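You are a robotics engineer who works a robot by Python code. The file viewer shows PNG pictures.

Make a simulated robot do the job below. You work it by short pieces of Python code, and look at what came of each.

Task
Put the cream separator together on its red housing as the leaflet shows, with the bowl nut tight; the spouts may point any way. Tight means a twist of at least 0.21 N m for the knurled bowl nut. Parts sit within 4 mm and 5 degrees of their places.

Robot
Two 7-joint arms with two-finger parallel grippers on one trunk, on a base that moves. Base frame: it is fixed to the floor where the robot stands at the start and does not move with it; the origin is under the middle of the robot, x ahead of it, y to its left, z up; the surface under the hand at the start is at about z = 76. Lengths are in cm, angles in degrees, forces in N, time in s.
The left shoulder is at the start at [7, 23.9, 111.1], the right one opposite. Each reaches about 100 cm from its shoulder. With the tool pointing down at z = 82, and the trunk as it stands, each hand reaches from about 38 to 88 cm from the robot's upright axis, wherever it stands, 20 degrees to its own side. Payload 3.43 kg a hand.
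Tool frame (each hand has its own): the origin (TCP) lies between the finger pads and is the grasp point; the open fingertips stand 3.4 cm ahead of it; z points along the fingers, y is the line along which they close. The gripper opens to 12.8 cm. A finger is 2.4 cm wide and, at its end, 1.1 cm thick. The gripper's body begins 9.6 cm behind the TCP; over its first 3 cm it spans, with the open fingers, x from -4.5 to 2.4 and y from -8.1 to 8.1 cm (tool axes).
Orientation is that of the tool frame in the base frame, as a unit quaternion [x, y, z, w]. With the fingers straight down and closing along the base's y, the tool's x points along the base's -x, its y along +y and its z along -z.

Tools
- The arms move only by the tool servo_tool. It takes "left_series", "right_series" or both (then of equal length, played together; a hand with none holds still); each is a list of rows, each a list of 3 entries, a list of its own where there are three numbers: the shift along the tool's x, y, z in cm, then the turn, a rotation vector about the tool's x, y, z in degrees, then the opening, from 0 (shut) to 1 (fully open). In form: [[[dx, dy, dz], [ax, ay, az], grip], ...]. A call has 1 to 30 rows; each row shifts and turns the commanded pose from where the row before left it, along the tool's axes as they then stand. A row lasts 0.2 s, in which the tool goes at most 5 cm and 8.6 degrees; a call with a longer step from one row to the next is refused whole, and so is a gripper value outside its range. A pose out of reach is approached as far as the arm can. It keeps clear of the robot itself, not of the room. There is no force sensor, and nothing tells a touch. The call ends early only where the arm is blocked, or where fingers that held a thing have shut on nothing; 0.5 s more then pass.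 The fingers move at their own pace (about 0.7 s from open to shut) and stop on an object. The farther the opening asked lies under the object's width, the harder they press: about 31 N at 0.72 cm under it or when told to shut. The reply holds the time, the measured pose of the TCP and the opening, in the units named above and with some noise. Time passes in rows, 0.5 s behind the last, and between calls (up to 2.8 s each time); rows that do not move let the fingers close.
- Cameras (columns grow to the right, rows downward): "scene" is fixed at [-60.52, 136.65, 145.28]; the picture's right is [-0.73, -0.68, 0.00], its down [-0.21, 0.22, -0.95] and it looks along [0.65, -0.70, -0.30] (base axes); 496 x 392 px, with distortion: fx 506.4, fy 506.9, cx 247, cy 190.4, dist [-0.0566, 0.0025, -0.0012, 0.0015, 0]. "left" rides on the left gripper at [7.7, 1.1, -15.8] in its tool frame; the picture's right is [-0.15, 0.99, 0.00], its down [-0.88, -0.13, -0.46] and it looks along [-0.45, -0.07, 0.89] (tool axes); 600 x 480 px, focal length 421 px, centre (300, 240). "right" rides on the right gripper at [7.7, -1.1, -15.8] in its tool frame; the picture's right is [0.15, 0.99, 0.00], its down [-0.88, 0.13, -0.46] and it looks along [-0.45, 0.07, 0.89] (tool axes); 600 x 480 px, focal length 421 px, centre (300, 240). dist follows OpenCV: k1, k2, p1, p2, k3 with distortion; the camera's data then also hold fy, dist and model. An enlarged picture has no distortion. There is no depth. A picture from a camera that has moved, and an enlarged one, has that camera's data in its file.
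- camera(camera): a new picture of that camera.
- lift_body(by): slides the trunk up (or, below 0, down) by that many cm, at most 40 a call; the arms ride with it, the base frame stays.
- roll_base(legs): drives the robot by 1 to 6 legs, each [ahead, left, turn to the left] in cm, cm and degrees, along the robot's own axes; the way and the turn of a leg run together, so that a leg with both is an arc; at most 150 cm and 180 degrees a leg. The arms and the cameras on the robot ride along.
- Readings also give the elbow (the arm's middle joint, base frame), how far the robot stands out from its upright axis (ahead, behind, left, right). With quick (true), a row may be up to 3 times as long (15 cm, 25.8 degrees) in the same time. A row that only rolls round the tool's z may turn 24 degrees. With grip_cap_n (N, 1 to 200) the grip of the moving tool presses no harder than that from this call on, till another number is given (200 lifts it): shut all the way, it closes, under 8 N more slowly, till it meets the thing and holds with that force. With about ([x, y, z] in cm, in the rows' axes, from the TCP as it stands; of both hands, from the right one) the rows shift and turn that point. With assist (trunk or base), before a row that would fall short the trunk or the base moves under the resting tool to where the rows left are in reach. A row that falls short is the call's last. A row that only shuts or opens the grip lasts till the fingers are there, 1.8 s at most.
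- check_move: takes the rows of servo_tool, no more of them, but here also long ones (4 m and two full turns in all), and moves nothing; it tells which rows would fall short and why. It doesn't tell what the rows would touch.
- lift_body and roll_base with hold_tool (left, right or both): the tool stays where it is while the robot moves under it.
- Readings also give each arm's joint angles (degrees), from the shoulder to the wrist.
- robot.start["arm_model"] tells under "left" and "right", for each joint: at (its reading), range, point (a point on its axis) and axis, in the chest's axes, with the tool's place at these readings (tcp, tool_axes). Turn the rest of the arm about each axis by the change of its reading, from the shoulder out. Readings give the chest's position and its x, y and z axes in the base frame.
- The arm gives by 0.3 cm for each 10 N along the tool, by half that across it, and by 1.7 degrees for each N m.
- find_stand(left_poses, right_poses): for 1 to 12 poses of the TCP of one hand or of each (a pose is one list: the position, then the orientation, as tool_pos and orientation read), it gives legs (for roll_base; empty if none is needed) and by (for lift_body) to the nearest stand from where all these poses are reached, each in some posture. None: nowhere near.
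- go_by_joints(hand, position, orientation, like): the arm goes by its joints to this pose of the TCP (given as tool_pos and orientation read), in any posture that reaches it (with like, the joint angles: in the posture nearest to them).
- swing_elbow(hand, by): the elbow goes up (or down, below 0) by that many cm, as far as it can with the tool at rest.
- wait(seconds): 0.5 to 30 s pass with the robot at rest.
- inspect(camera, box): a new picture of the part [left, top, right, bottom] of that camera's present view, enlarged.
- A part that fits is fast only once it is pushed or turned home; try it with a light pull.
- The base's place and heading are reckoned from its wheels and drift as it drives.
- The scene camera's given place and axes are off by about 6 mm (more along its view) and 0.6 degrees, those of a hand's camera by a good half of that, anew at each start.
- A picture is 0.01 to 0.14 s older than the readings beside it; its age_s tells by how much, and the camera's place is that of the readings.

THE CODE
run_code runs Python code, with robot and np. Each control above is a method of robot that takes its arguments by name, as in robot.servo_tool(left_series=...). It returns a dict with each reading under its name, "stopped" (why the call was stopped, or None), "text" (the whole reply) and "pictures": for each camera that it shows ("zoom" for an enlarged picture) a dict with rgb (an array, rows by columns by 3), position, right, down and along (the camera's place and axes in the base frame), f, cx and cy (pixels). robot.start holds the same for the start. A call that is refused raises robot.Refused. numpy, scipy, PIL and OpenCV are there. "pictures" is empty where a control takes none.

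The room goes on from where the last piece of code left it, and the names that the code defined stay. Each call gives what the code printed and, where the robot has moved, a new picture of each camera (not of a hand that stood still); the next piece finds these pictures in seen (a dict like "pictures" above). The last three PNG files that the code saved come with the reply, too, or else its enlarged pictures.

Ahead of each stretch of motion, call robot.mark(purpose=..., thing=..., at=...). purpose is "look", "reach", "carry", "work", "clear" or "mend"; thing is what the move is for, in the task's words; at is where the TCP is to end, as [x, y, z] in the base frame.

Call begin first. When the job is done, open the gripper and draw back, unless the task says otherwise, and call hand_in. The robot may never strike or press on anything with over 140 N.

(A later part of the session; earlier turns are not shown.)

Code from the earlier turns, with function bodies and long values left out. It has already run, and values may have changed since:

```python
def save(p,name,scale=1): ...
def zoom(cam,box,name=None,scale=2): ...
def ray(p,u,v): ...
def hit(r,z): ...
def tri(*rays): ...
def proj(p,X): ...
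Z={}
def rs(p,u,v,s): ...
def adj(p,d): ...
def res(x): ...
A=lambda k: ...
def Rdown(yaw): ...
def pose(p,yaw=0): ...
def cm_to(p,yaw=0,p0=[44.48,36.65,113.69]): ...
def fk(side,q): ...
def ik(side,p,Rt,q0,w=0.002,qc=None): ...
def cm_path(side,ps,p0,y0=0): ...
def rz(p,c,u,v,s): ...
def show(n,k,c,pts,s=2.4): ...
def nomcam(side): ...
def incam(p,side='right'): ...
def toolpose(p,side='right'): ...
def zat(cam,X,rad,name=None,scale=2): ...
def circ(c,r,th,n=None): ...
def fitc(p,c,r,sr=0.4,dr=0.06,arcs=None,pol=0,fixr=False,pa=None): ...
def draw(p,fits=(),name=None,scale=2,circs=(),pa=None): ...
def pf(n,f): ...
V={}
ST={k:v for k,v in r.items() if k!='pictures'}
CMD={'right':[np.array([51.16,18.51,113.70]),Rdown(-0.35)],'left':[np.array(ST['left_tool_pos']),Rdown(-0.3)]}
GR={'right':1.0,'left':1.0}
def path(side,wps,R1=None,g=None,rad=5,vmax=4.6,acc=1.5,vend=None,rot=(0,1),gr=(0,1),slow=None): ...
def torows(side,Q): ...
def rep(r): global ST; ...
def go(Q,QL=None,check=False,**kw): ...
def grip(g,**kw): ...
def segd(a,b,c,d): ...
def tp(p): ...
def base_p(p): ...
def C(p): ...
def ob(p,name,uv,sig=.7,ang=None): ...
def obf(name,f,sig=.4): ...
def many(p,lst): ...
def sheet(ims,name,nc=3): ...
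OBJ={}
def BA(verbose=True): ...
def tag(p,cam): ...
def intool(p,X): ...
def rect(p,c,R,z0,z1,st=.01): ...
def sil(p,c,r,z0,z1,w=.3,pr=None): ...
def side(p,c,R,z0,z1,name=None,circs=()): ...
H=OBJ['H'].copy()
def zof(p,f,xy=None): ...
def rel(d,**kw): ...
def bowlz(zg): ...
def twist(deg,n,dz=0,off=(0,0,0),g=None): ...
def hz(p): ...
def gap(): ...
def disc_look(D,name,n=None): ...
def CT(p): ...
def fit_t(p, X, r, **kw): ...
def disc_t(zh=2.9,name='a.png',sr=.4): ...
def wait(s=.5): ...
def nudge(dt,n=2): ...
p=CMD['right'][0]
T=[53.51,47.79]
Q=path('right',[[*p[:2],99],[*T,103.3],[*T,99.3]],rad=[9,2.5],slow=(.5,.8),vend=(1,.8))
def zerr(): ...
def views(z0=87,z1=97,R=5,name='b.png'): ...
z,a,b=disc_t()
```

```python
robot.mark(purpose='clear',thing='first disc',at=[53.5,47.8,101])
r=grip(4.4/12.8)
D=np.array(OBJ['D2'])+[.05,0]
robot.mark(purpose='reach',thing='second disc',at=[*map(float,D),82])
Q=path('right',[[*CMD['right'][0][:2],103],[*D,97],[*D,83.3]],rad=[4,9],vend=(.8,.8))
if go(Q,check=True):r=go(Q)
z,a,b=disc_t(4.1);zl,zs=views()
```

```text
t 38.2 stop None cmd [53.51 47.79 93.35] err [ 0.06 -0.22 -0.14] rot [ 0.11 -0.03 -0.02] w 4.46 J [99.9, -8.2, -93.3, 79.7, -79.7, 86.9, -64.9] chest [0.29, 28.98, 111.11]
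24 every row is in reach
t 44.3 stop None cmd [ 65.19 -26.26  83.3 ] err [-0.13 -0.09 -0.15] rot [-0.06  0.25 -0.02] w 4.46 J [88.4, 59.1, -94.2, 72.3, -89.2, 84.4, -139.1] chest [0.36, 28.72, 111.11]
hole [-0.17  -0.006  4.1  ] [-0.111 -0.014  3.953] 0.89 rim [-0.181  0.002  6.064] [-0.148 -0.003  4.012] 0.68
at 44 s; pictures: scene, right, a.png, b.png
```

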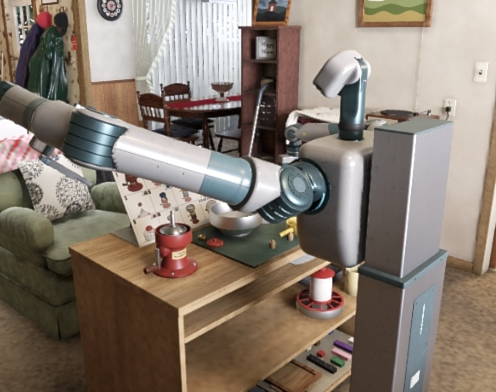

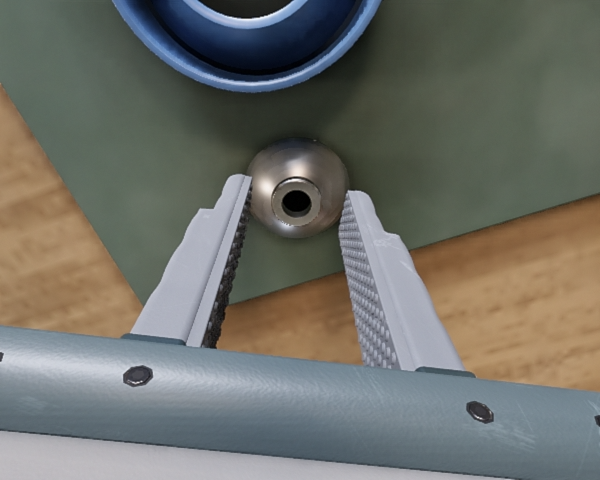

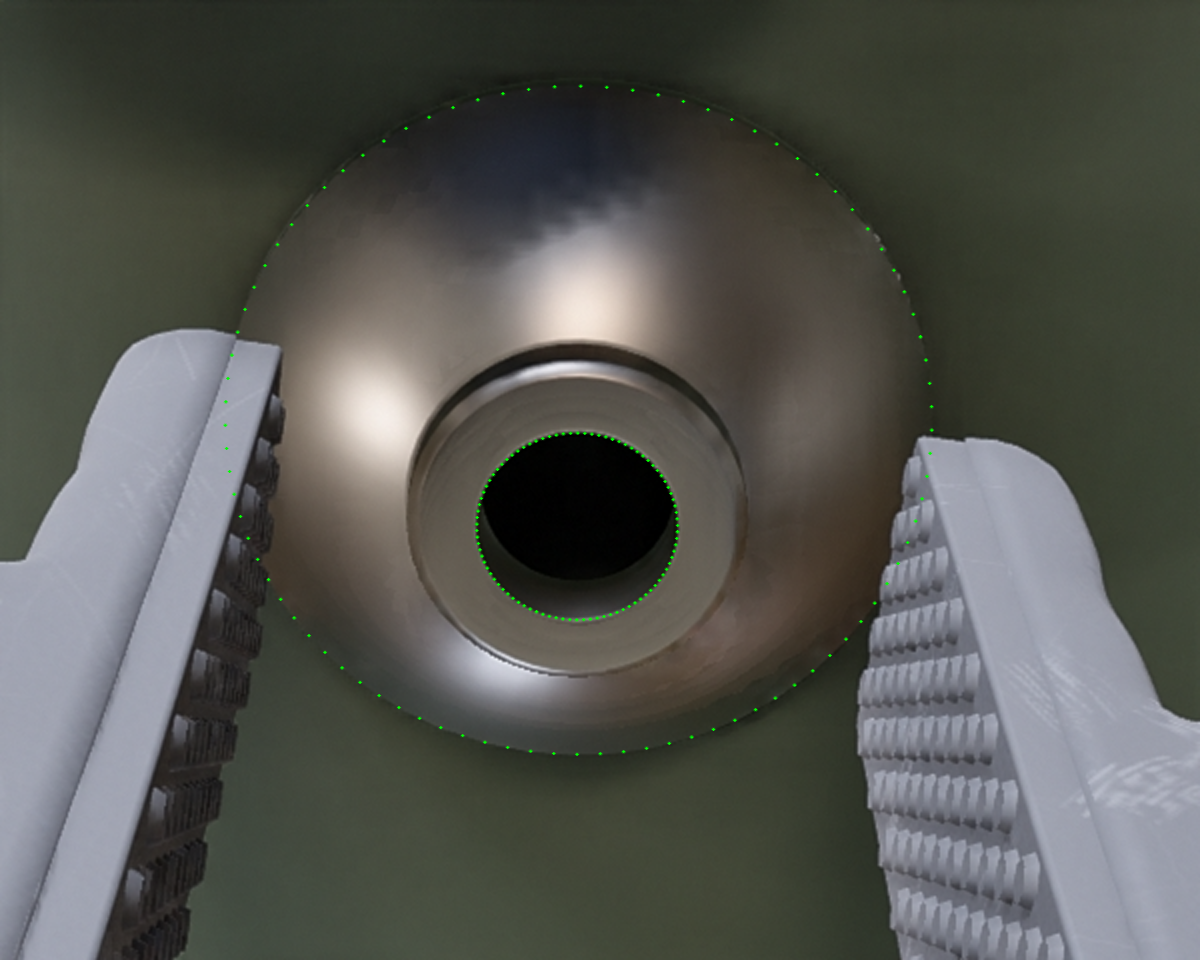

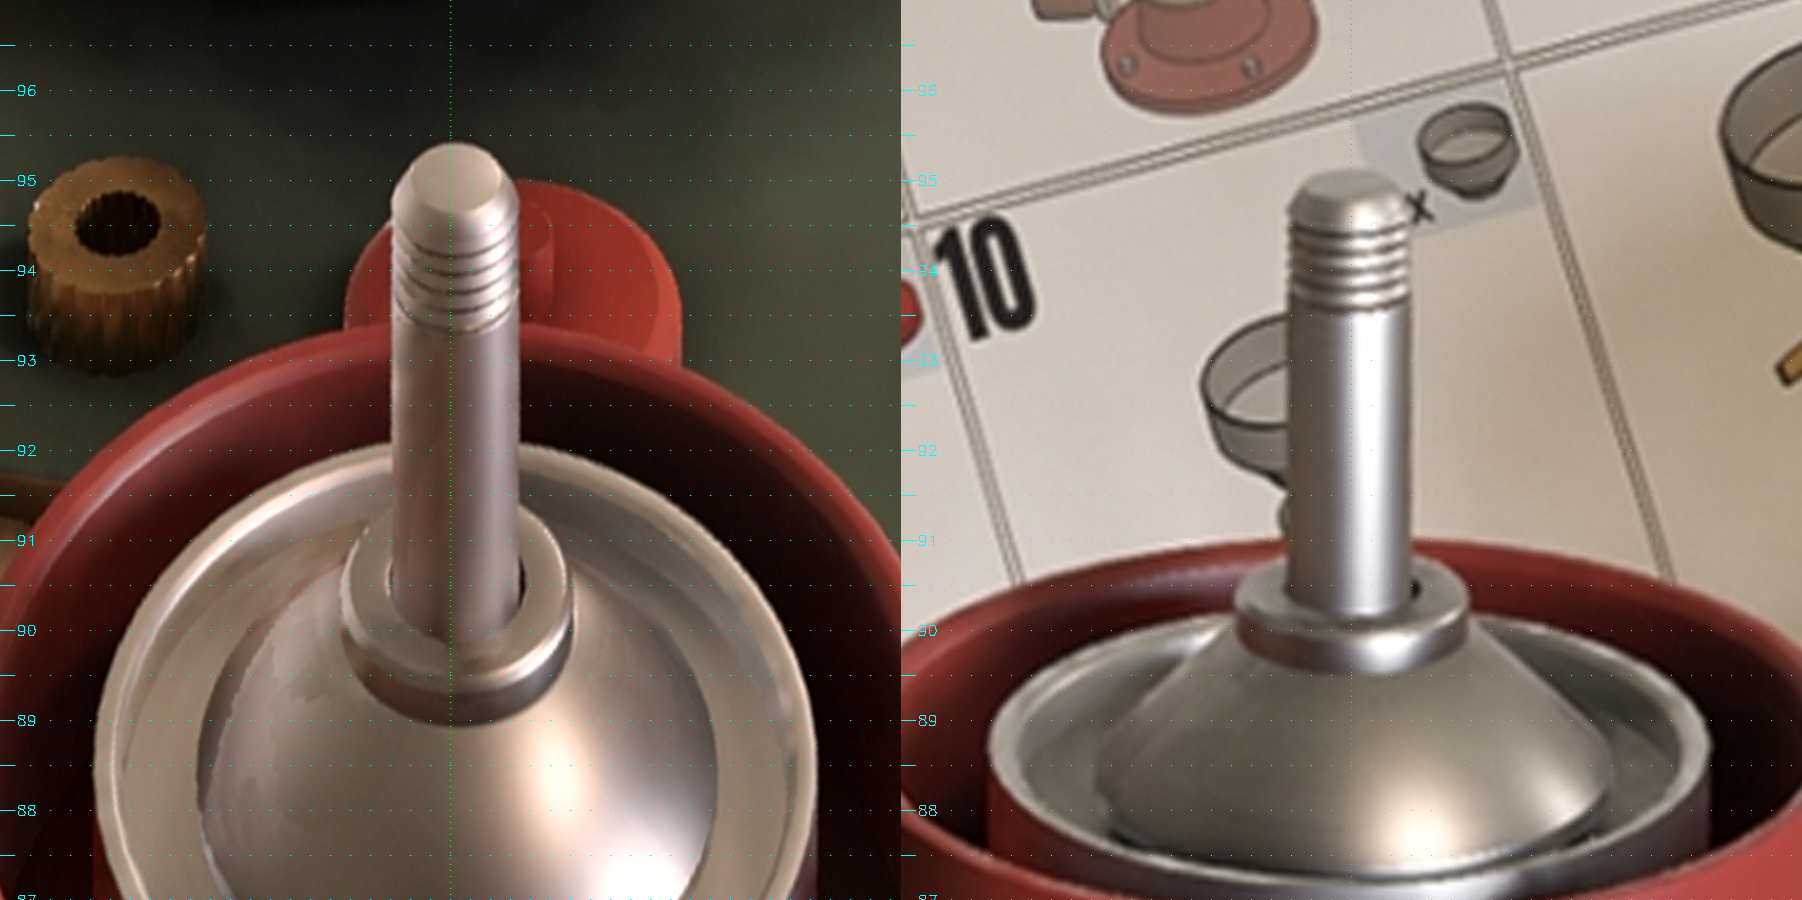

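```python
V['7u']=tag(zoom('right',[100,0,400,240]),'r')
def disc_pick(a,b):
    X=(a['X']+b['X']-[0,0,1.964])/2
    d=CMD['right'][1].apply([.6*X[0],.6*X[1],X[2]-2.9+.1])
    go(rel(d,vmax=.7));z,a,b=disc_t(name=None);X=(a['X']+b['X']-[0,0,1.964])/2
    if not 2.78<X[2]<3.0:
        go(nudge([0,0,X[2]-2.9]));z,a,b=disc_t(name=None)
    r=grip(0);z,a,b=disc_t(name=None);assert 2.3<r['right_width']<2.6
    return b['c'][:2]
HC=np.array([53.51,47.79])+Rdown(-28).apply([.08,0,0])[:2]
def disc_carry(off,name,zs):
    T=HC-CMD['right'][1].apply([*off,0])[:2];p=CMD['right'][0]
    robot.mark(purpose='carry',thing=name,at=[float(T[0]),float(T[1]),zs])
    Q=path('right',[[*p[:2],99],[*T,103.3],[*T,99.3]],rad=[9,2.5],slow=(.5,.8),vend=(1,.8))
    assert go(Q,check=True);go(Q)
    disc_t();return views(89,98,4.5)
off=disc_pick(a,b);zl,zs=disc_carry(off,'second disc',94.2)
```

```text
t 45.2 stop None cmd [ 65.26 -26.31  82.12] err [-0.16  0.11 -0.25] rot [-0.06  0.25 -0.02] w 4.46 J [87.2, 58.7, -94.3, 71.7, -89.3, 83.3, -139.3] chest [0.36, 28.71, 111.11]
hole [-0.044 -0.08   2.9  ] [ 0.01  -0.087  2.772] 0.88 rim [-0.058 -0.072  4.864] [-0.03  -0.075  2.826] 0.66
t 45.7 stop None cmd [ 65.26 -26.31  82.12] err [ 0.02  0.06 -0.13] rot [-0.06  0.25 -0.02] w 2.45 J [87.3, 58.7, -94.2, 71.4, -89.3, 83.4, -139.6] chest [0.33, 28.74, 111.11]
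hole [ 0.011 -0.006  2.9  ] [ 0.043 -0.011  2.825] 0.89 rim [-0.004 -0.005  4.864] [ 0.001 -0.006  2.888] 0.52
24 every row is in reach
t 51.4 stop None cmd [53.44 47.83 99.3 ] err [-0.02 -0.   -0.38] rot [-0.17  0.28 -0.02] w 2.45 J [104.4, -8.8, -90.4, 77.1, -75.4, 90.6, -66.3] chest [0.24, 29.02, 111.18]
hole [ 0.005 -0.008  2.9  ] [ 0.083 -0.019  2.713] 0.78 rim [-0.012 -0.007  4.864] [ 0.01  -0.01   2.845] 0.44
at 51 s; pictures: scene, right, a.png, b.png
```

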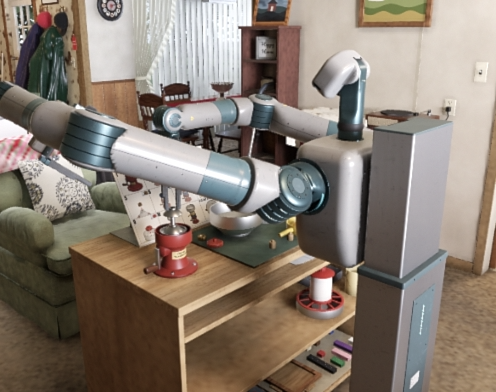

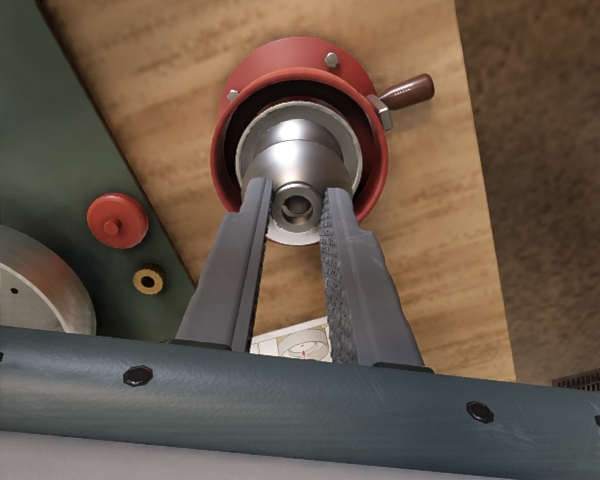

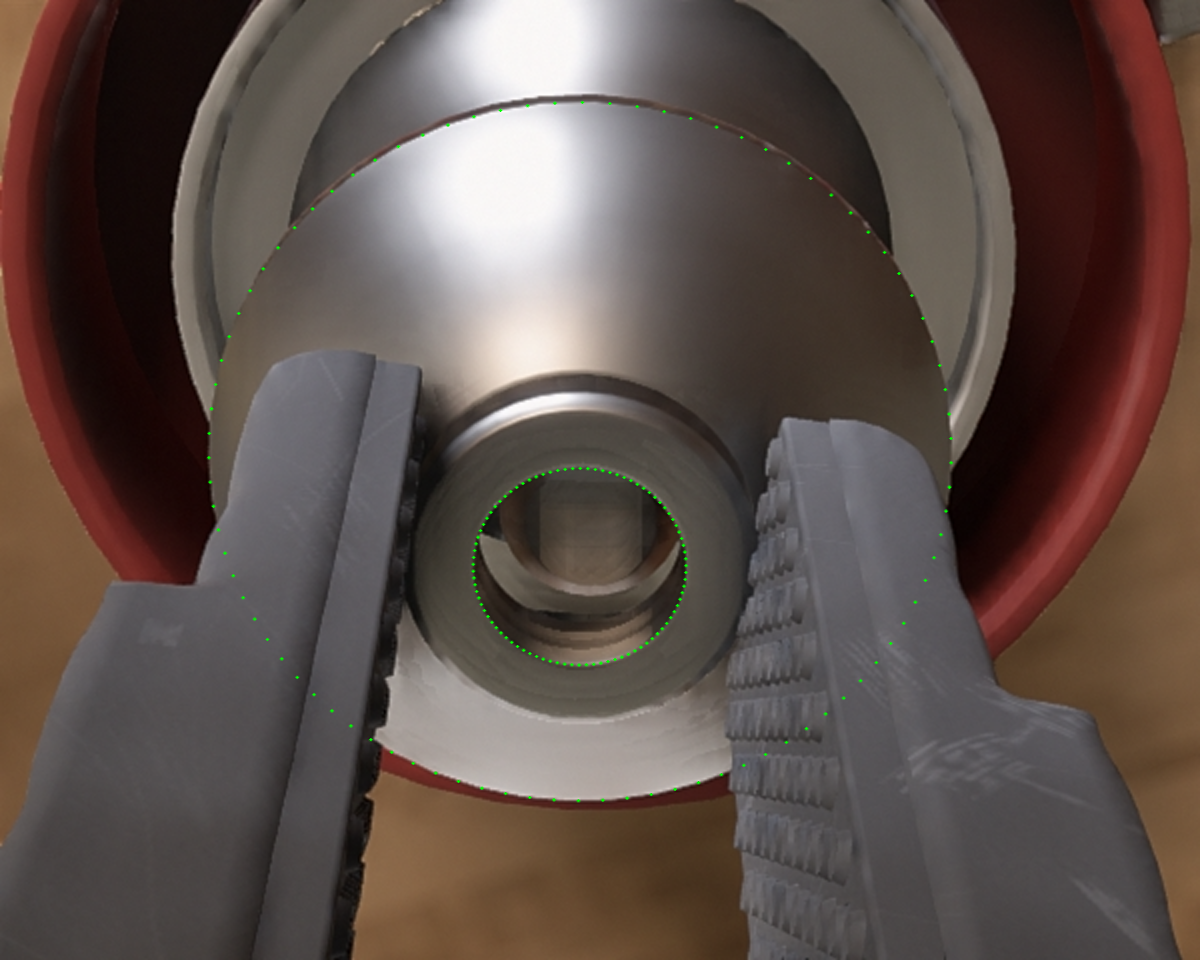

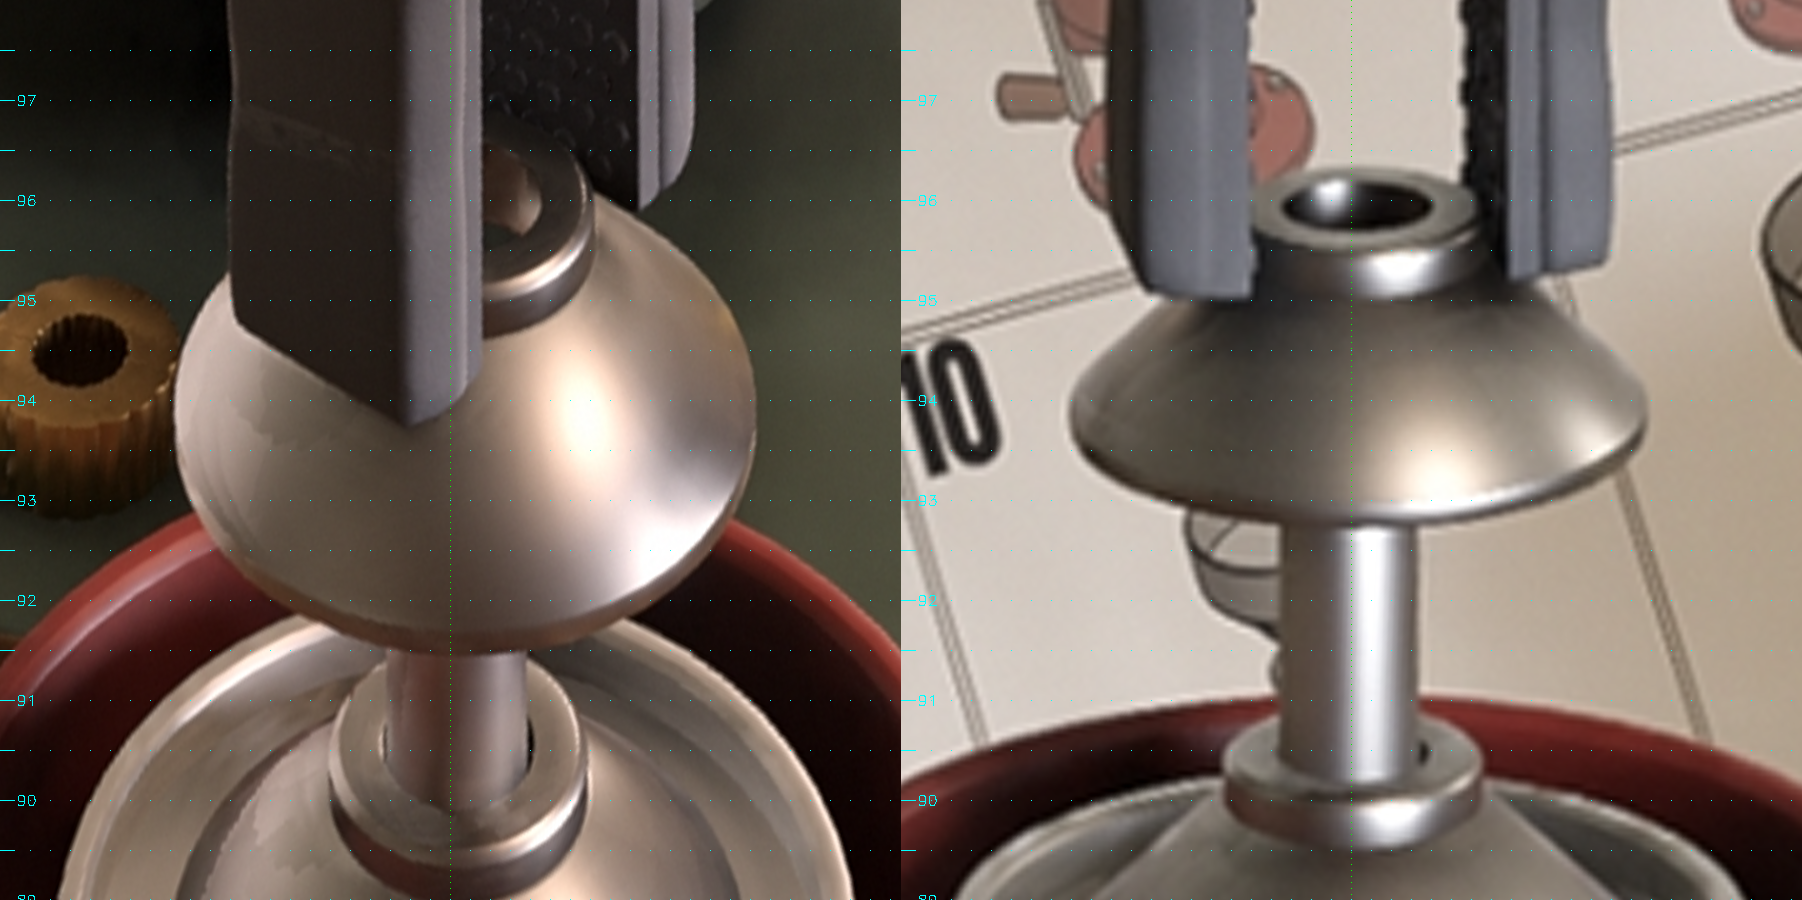

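```python
def solve2(l,s):return np.linalg.solve([[-.99,-.17],[-.62,-.79]],[l,s])
e=solve2(.09,.10);p=CMD['right'][0]
r=go(path('right',[p+[-e[0],-e[1],-.15],p+[-e[0],-e[1],-1.3]],vmax=.4,rad=.1))
if zerr()<.35:r=go(rel([0,0,94.35-CMD['right'][0][2]],vmax=1.1,vend=(.6,.4)))
zl,zs=views()
```

```text
t 52.7 stop None cmd [53.52 47.9  98.  ] err [-0.03  0.01 -0.27] rot [-0.17  0.28 -0.02] w 2.45 J [103.6, -8.8, -91.1, 77.5, -76.2, 89.8, -66.1] chest [0.25, 29.02, 111.18]
t 53.9 stop None cmd [53.52 47.9  94.35] err [-0.02 -0.14  0.  ] rot [-0.06  0.25 -0.02] w 2.45 J [100.9, -8.6, -93.0, 78.9, -78.5, 87.5, -65.3] chest [0.23, 29.02, 111.19]
at 54 s; pictures: scene, right, b.png
```

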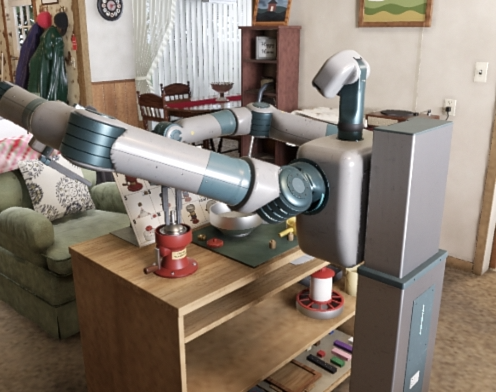

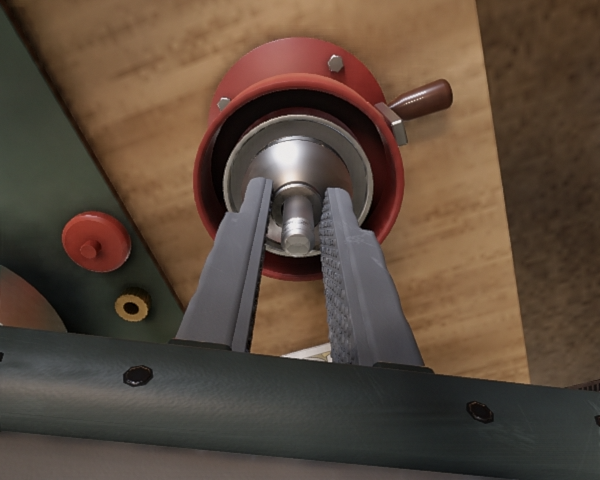

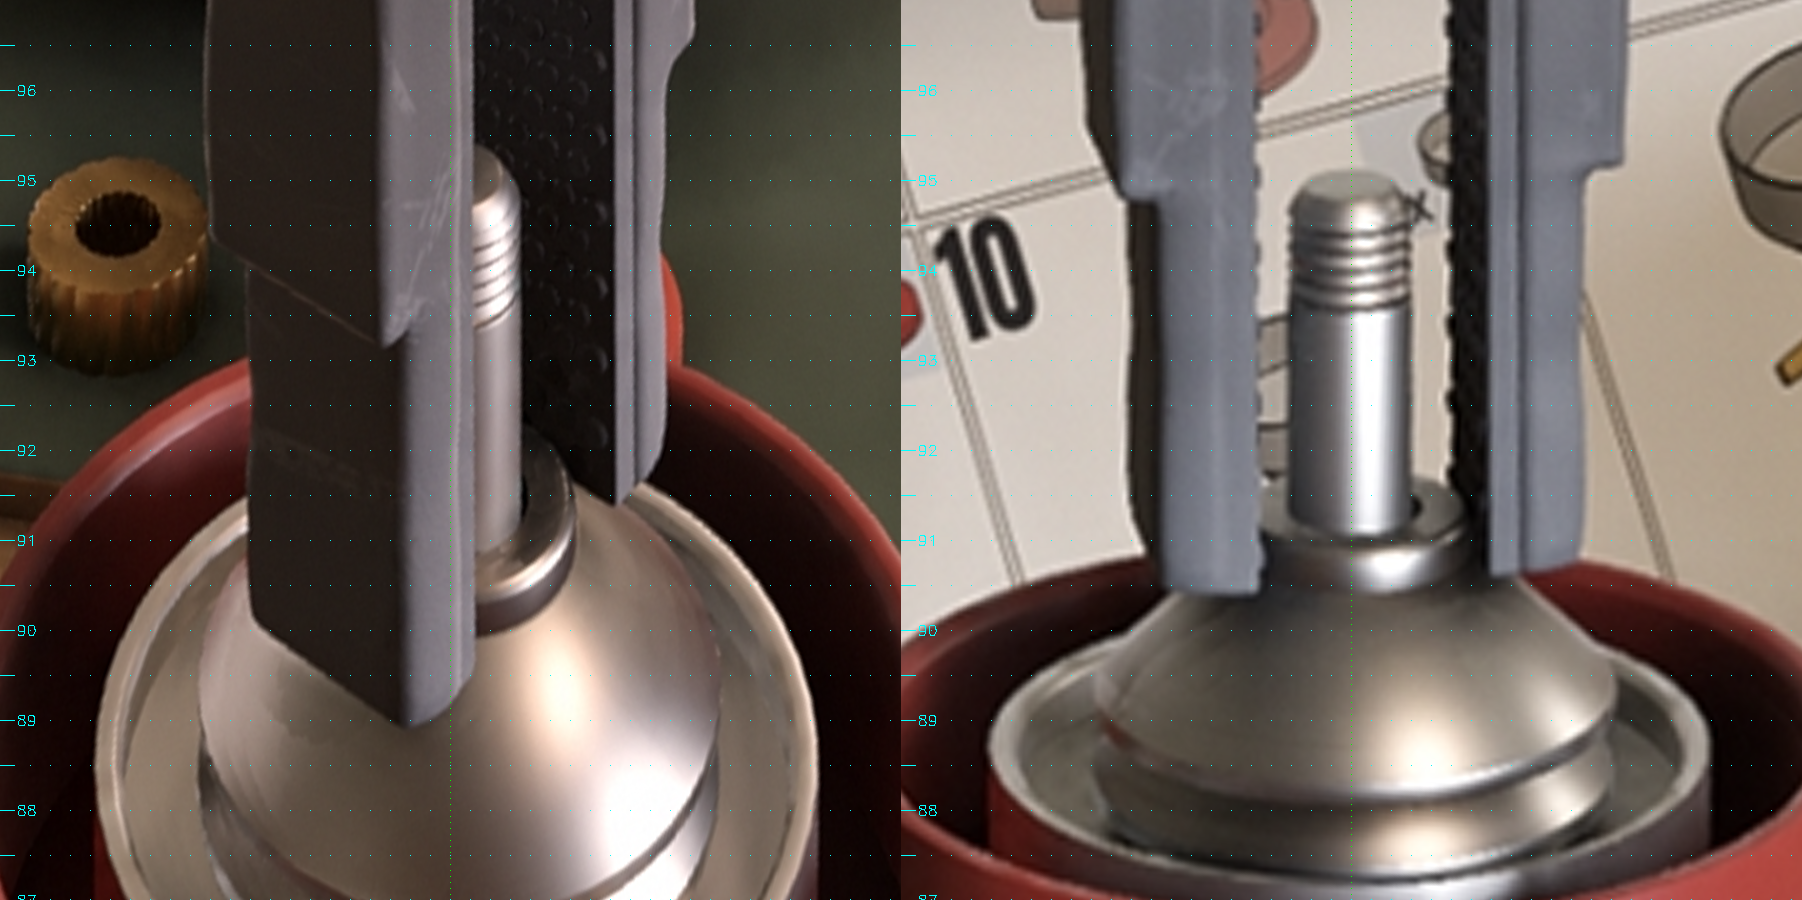

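```python
robot.mark(purpose='clear',thing='second disc',at=[53.5,47.9,101])
r=grip(4.4/12.8)
D=np.array([40.95,-17.15]);HC=HC+[.04,.05]
robot.mark(purpose='reach',thing='third disc',at=[*map(float,D),82])
Q=path('right',[[*CMD['right'][0][:2],103],[*D,97],[*D,83.5]],rad=[4,9],vend=(.8,.8))
if go(Q,check=True):r=go(Q)
z,a,b=disc_t(4.3,sr=.7);zl,zs=views()
```

```text
t 54.5 stop None cmd [53.52 47.9  94.35] err [-0.07 -0.1  -0.26] rot [ 0.06  0.22 -0.02] w 4.45 J [100.8, -8.5, -93.1, 79.2, -78.7, 87.3, -65.1] chest [0.26, 29.02, 111.17]
22 every row is in reach
t 60.2 stop None cmd [ 40.95 -17.15  83.5 ] err [-0.09  0.06 -0.35] rot [ 0.06  0.22 -0.02] w 4.45 J [87.8, 84.4, -94.9, 127.6, -94.5, 84.5, -108.8] chest [0.11, 28.7, 111.06]
hole [-0.129 -0.033  4.3  ] [-0.039 -0.045  4.074] 0.88 rim [-0.133 -0.035  6.264] [-0.07  -0.043  4.125] 0.52
at 60 s; pictures: scene, right, a.png, b.png
```

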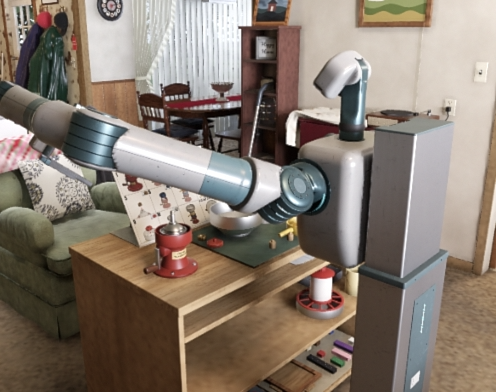

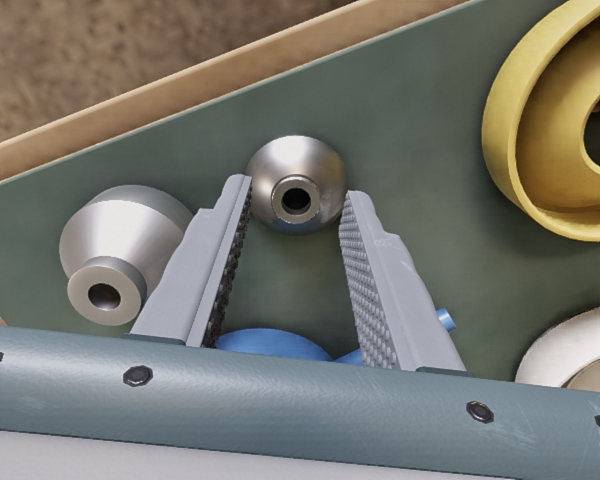

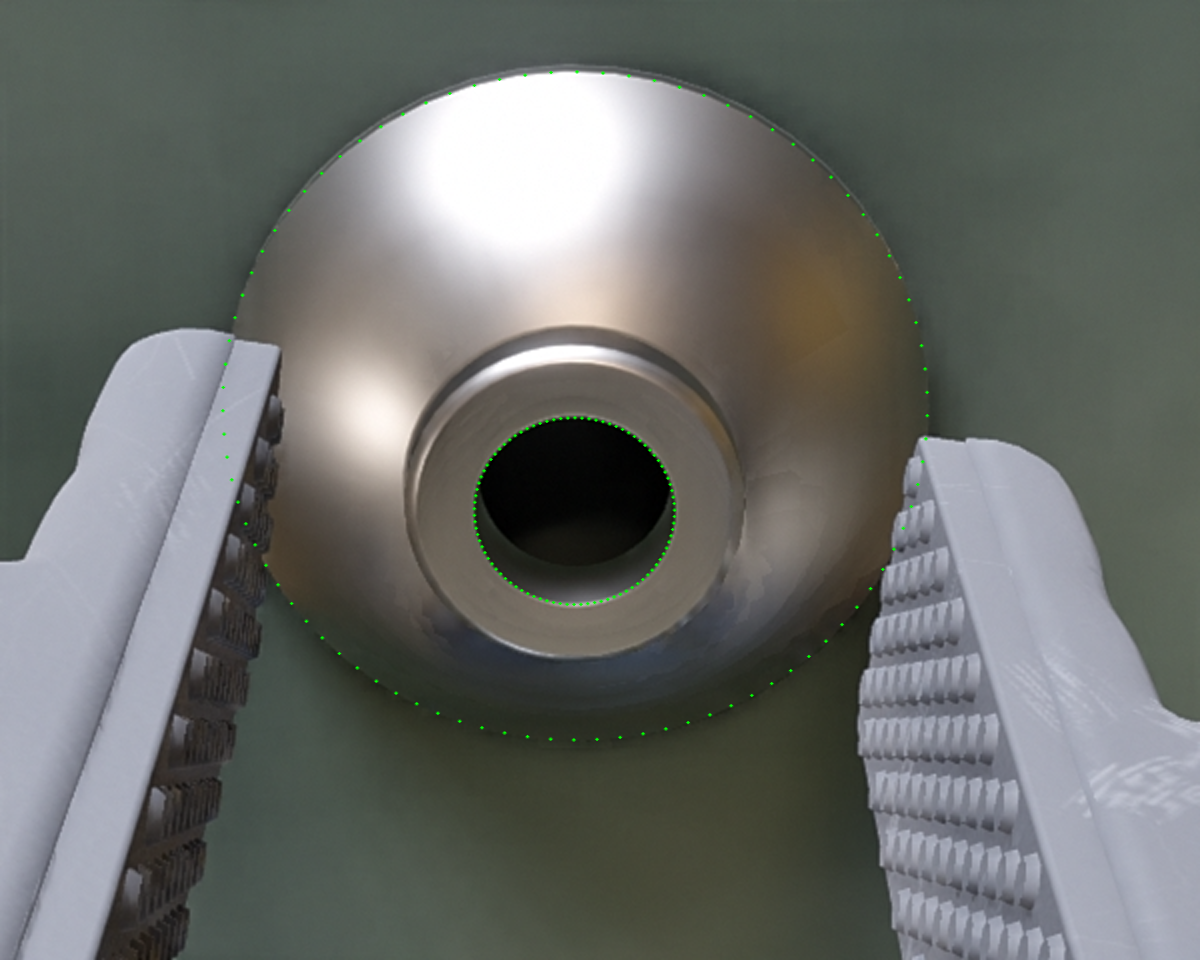

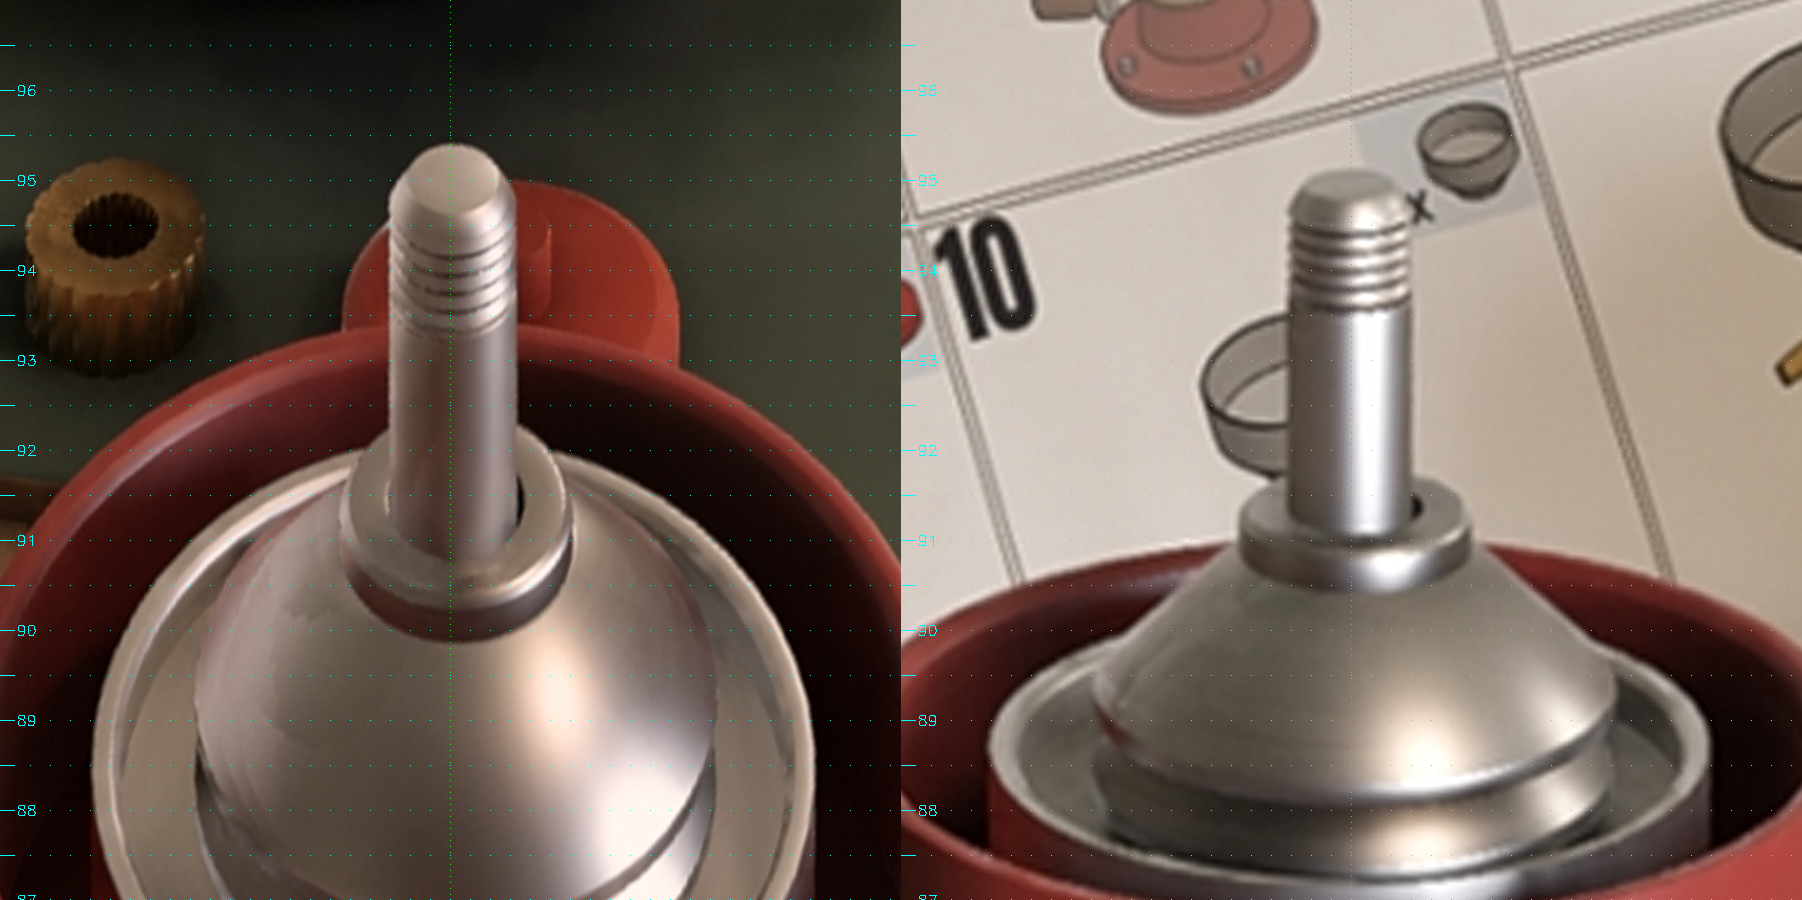

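```python
zh=tag(zoom('right',[30,175,230,335]),'r');V['8o']=zh
X,e=tri(ray(C(tag(seen['right'],'r')),104,296),rs(C(Z['s_c']),778,304,2.4));print(X,e)
fo=pf('hood hole',fitc(zh,X,.76,pol=1));fo2=pf('neck',fitc(zh,X,1.7,pol=-1));HO=fo['c']
off=disc_pick(a,b);zl,zs=disc_carry(off,'third disc',95.2)
```

```text
[ 41.012 -26.679  82.578] [0.038518864388867646, 0.038518864388878166]
hood hole [ 41.031 -26.707  82.578] 0.757 inl 0.81
neck [ 41.027 -26.705  82.578] 1.681 inl 0.83
t 61.3 stop None cmd [ 40.97 -17.19  82.2 ] err [ 0.   -0.1  -0.23] rot [ 0.06  0.22 -0.02] w 4.45 J [86.4, 84.1, -95.6, 127.0, -95.8, 82.9, -109.0] chest [0.11, 28.7, 111.06]
hole [ 0.144 -0.011  2.9  ] [ 0.172 -0.015  2.833] 0.86 rim [ 0.133 -0.013  4.864] [ 0.137 -0.014  2.888] 0.52
t 61.9 stop None cmd [ 40.97 -17.19  82.2 ] err [ 0.02 -0.15 -0.2 ] rot [ 0.06  0.22 -0.02] w 2.43 J [86.4, 84.1, -95.5, 126.9, -95.7, 83.0, -109.2] chest [0.11, 28.71, 111.06]
hole [ 0.151 -0.021  2.9  ] [ 0.178 -0.025  2.835] 0.86 rim [ 0.143 -0.035  4.864] [ 0.144 -0.035  2.897] 0.47
23 every row is in reach
t 67.5 stop None cmd [53.62 47.84 99.3 ] err [-0.12  0.04 -0.26] rot [-0.06  0.25 -0.02] w 2.43 J [104.5, -8.9, -90.3, 76.7, -75.4, 90.7, -66.6] chest [0.29, 28.99, 111.2]
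hole [ 0.142 -0.022  2.9  ] [ 0.234 -0.035  2.674] 0.72 rim [ 0.135 -0.026  4.864] [ 0.146 -0.028  2.87 ] 0.48
at 68 s; pictures: scene, right, a.png, b.png
```

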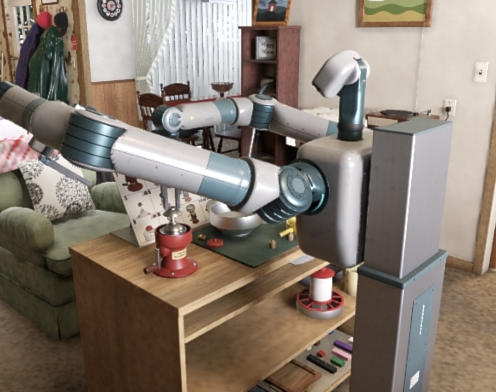

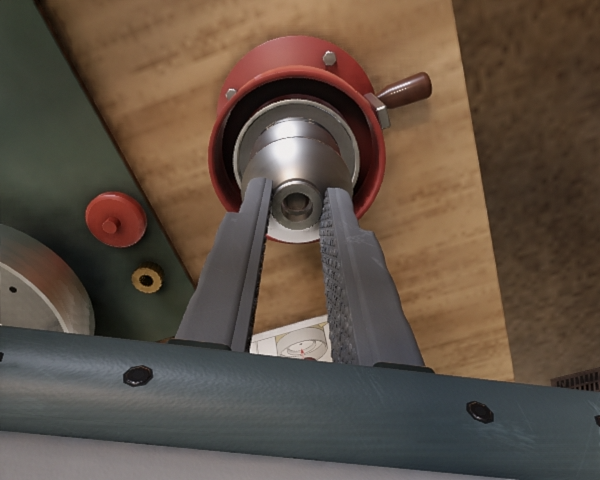

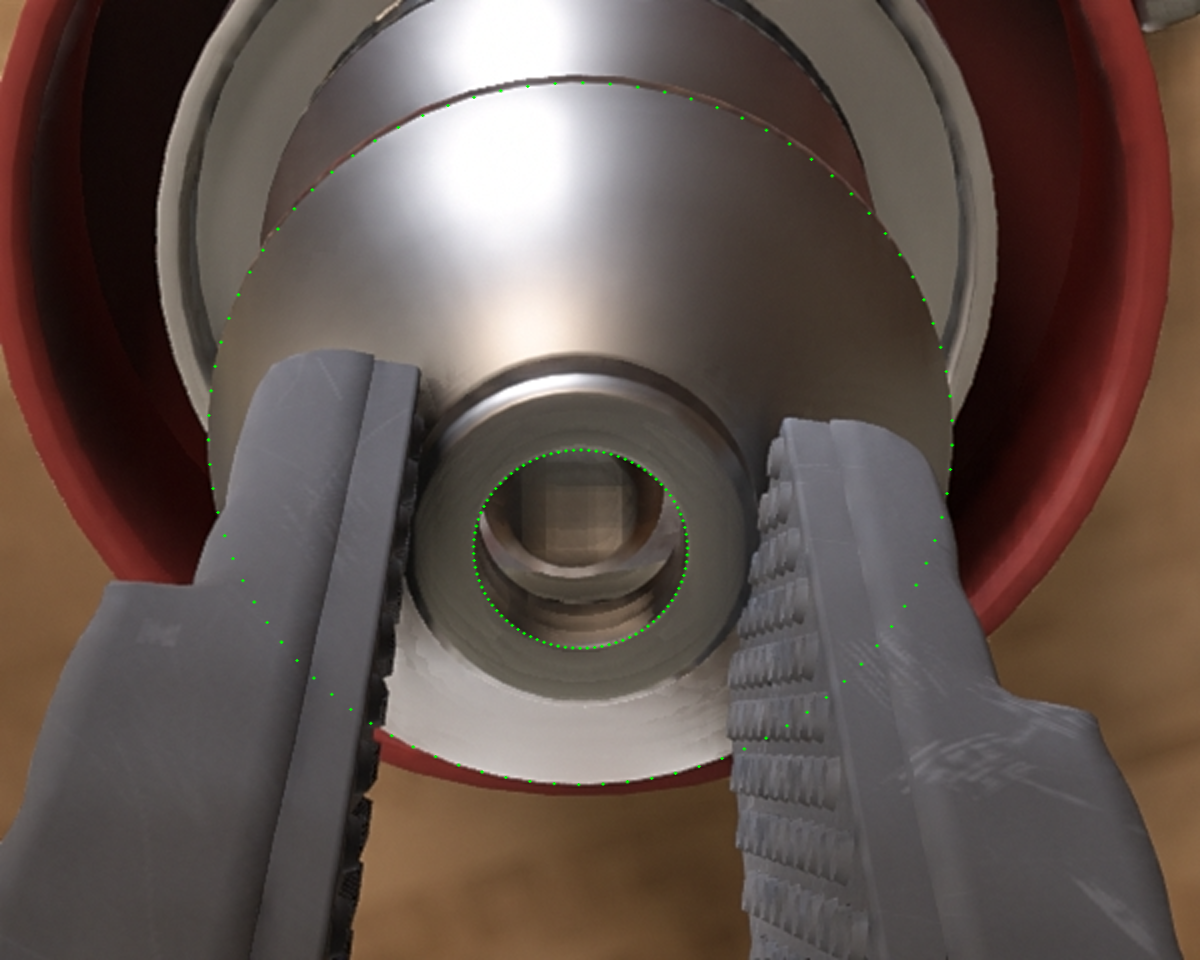

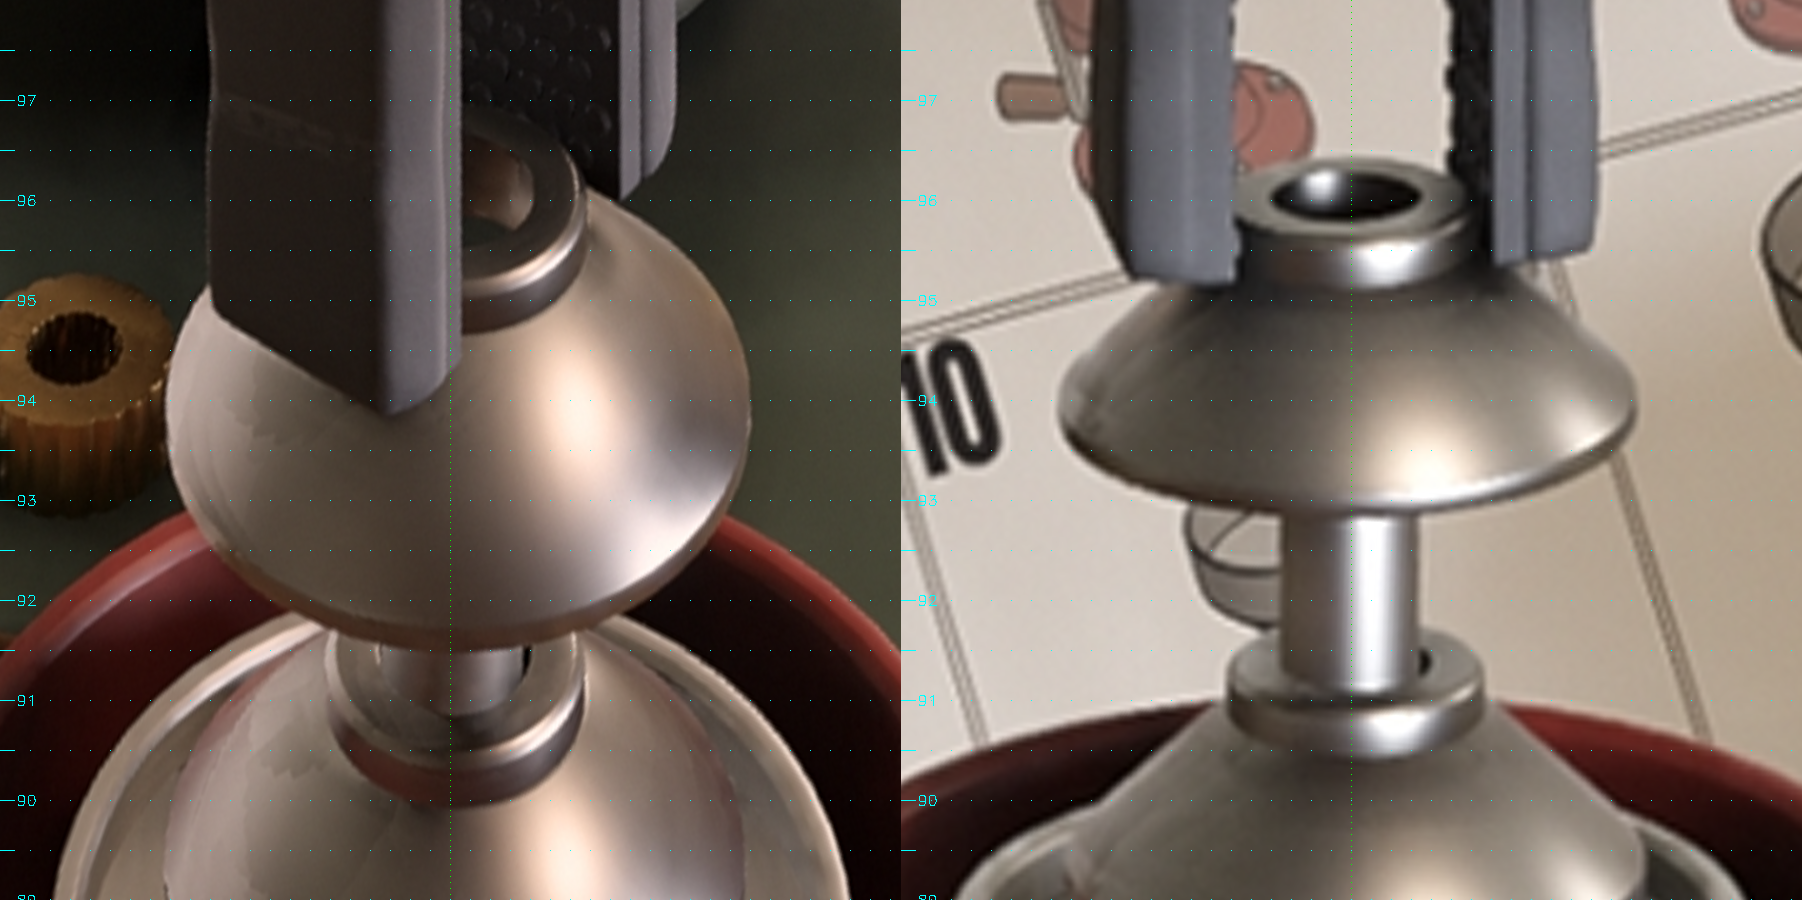

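```python
e=solve2(.07,-.025)*.8;p=CMD['right'][0]
r=go(path('right',[p+[-e[0],-e[1],-.15],p+[-e[0],-e[1],-1.3]],vmax=.4,rad=.1))
if zerr()<.35:r=go(rel([0,0,95.25-CMD['right'][0][2]],vmax=1.1,vend=(.6,.4)))
zl,zs=views();side(Z['s_c'],HO,4.5,75,84,'a.png');
```

```text
t 68.8 stop None cmd [53.69 47.76 98.  ] err [-0.11  0.02 -0.27] rot [-0.06  0.25 -0.02] w 2.43 J [103.5, -8.7, -91.0, 77.5, -76.2, 89.8, -66.3] chest [0.3, 28.98, 111.2]
t 69.9 stop None cmd [53.69 47.76 95.25] err [0.02 0.06 0.06] rot [ 0.06  0.22 -0.02] w 2.43 J [101.6, -8.5, -92.4, 78.6, -77.9, 88.1, -65.7] chest [0.29, 28.99, 111.2]
at 70 s; pictures: scene, right, b.png, a.png
```

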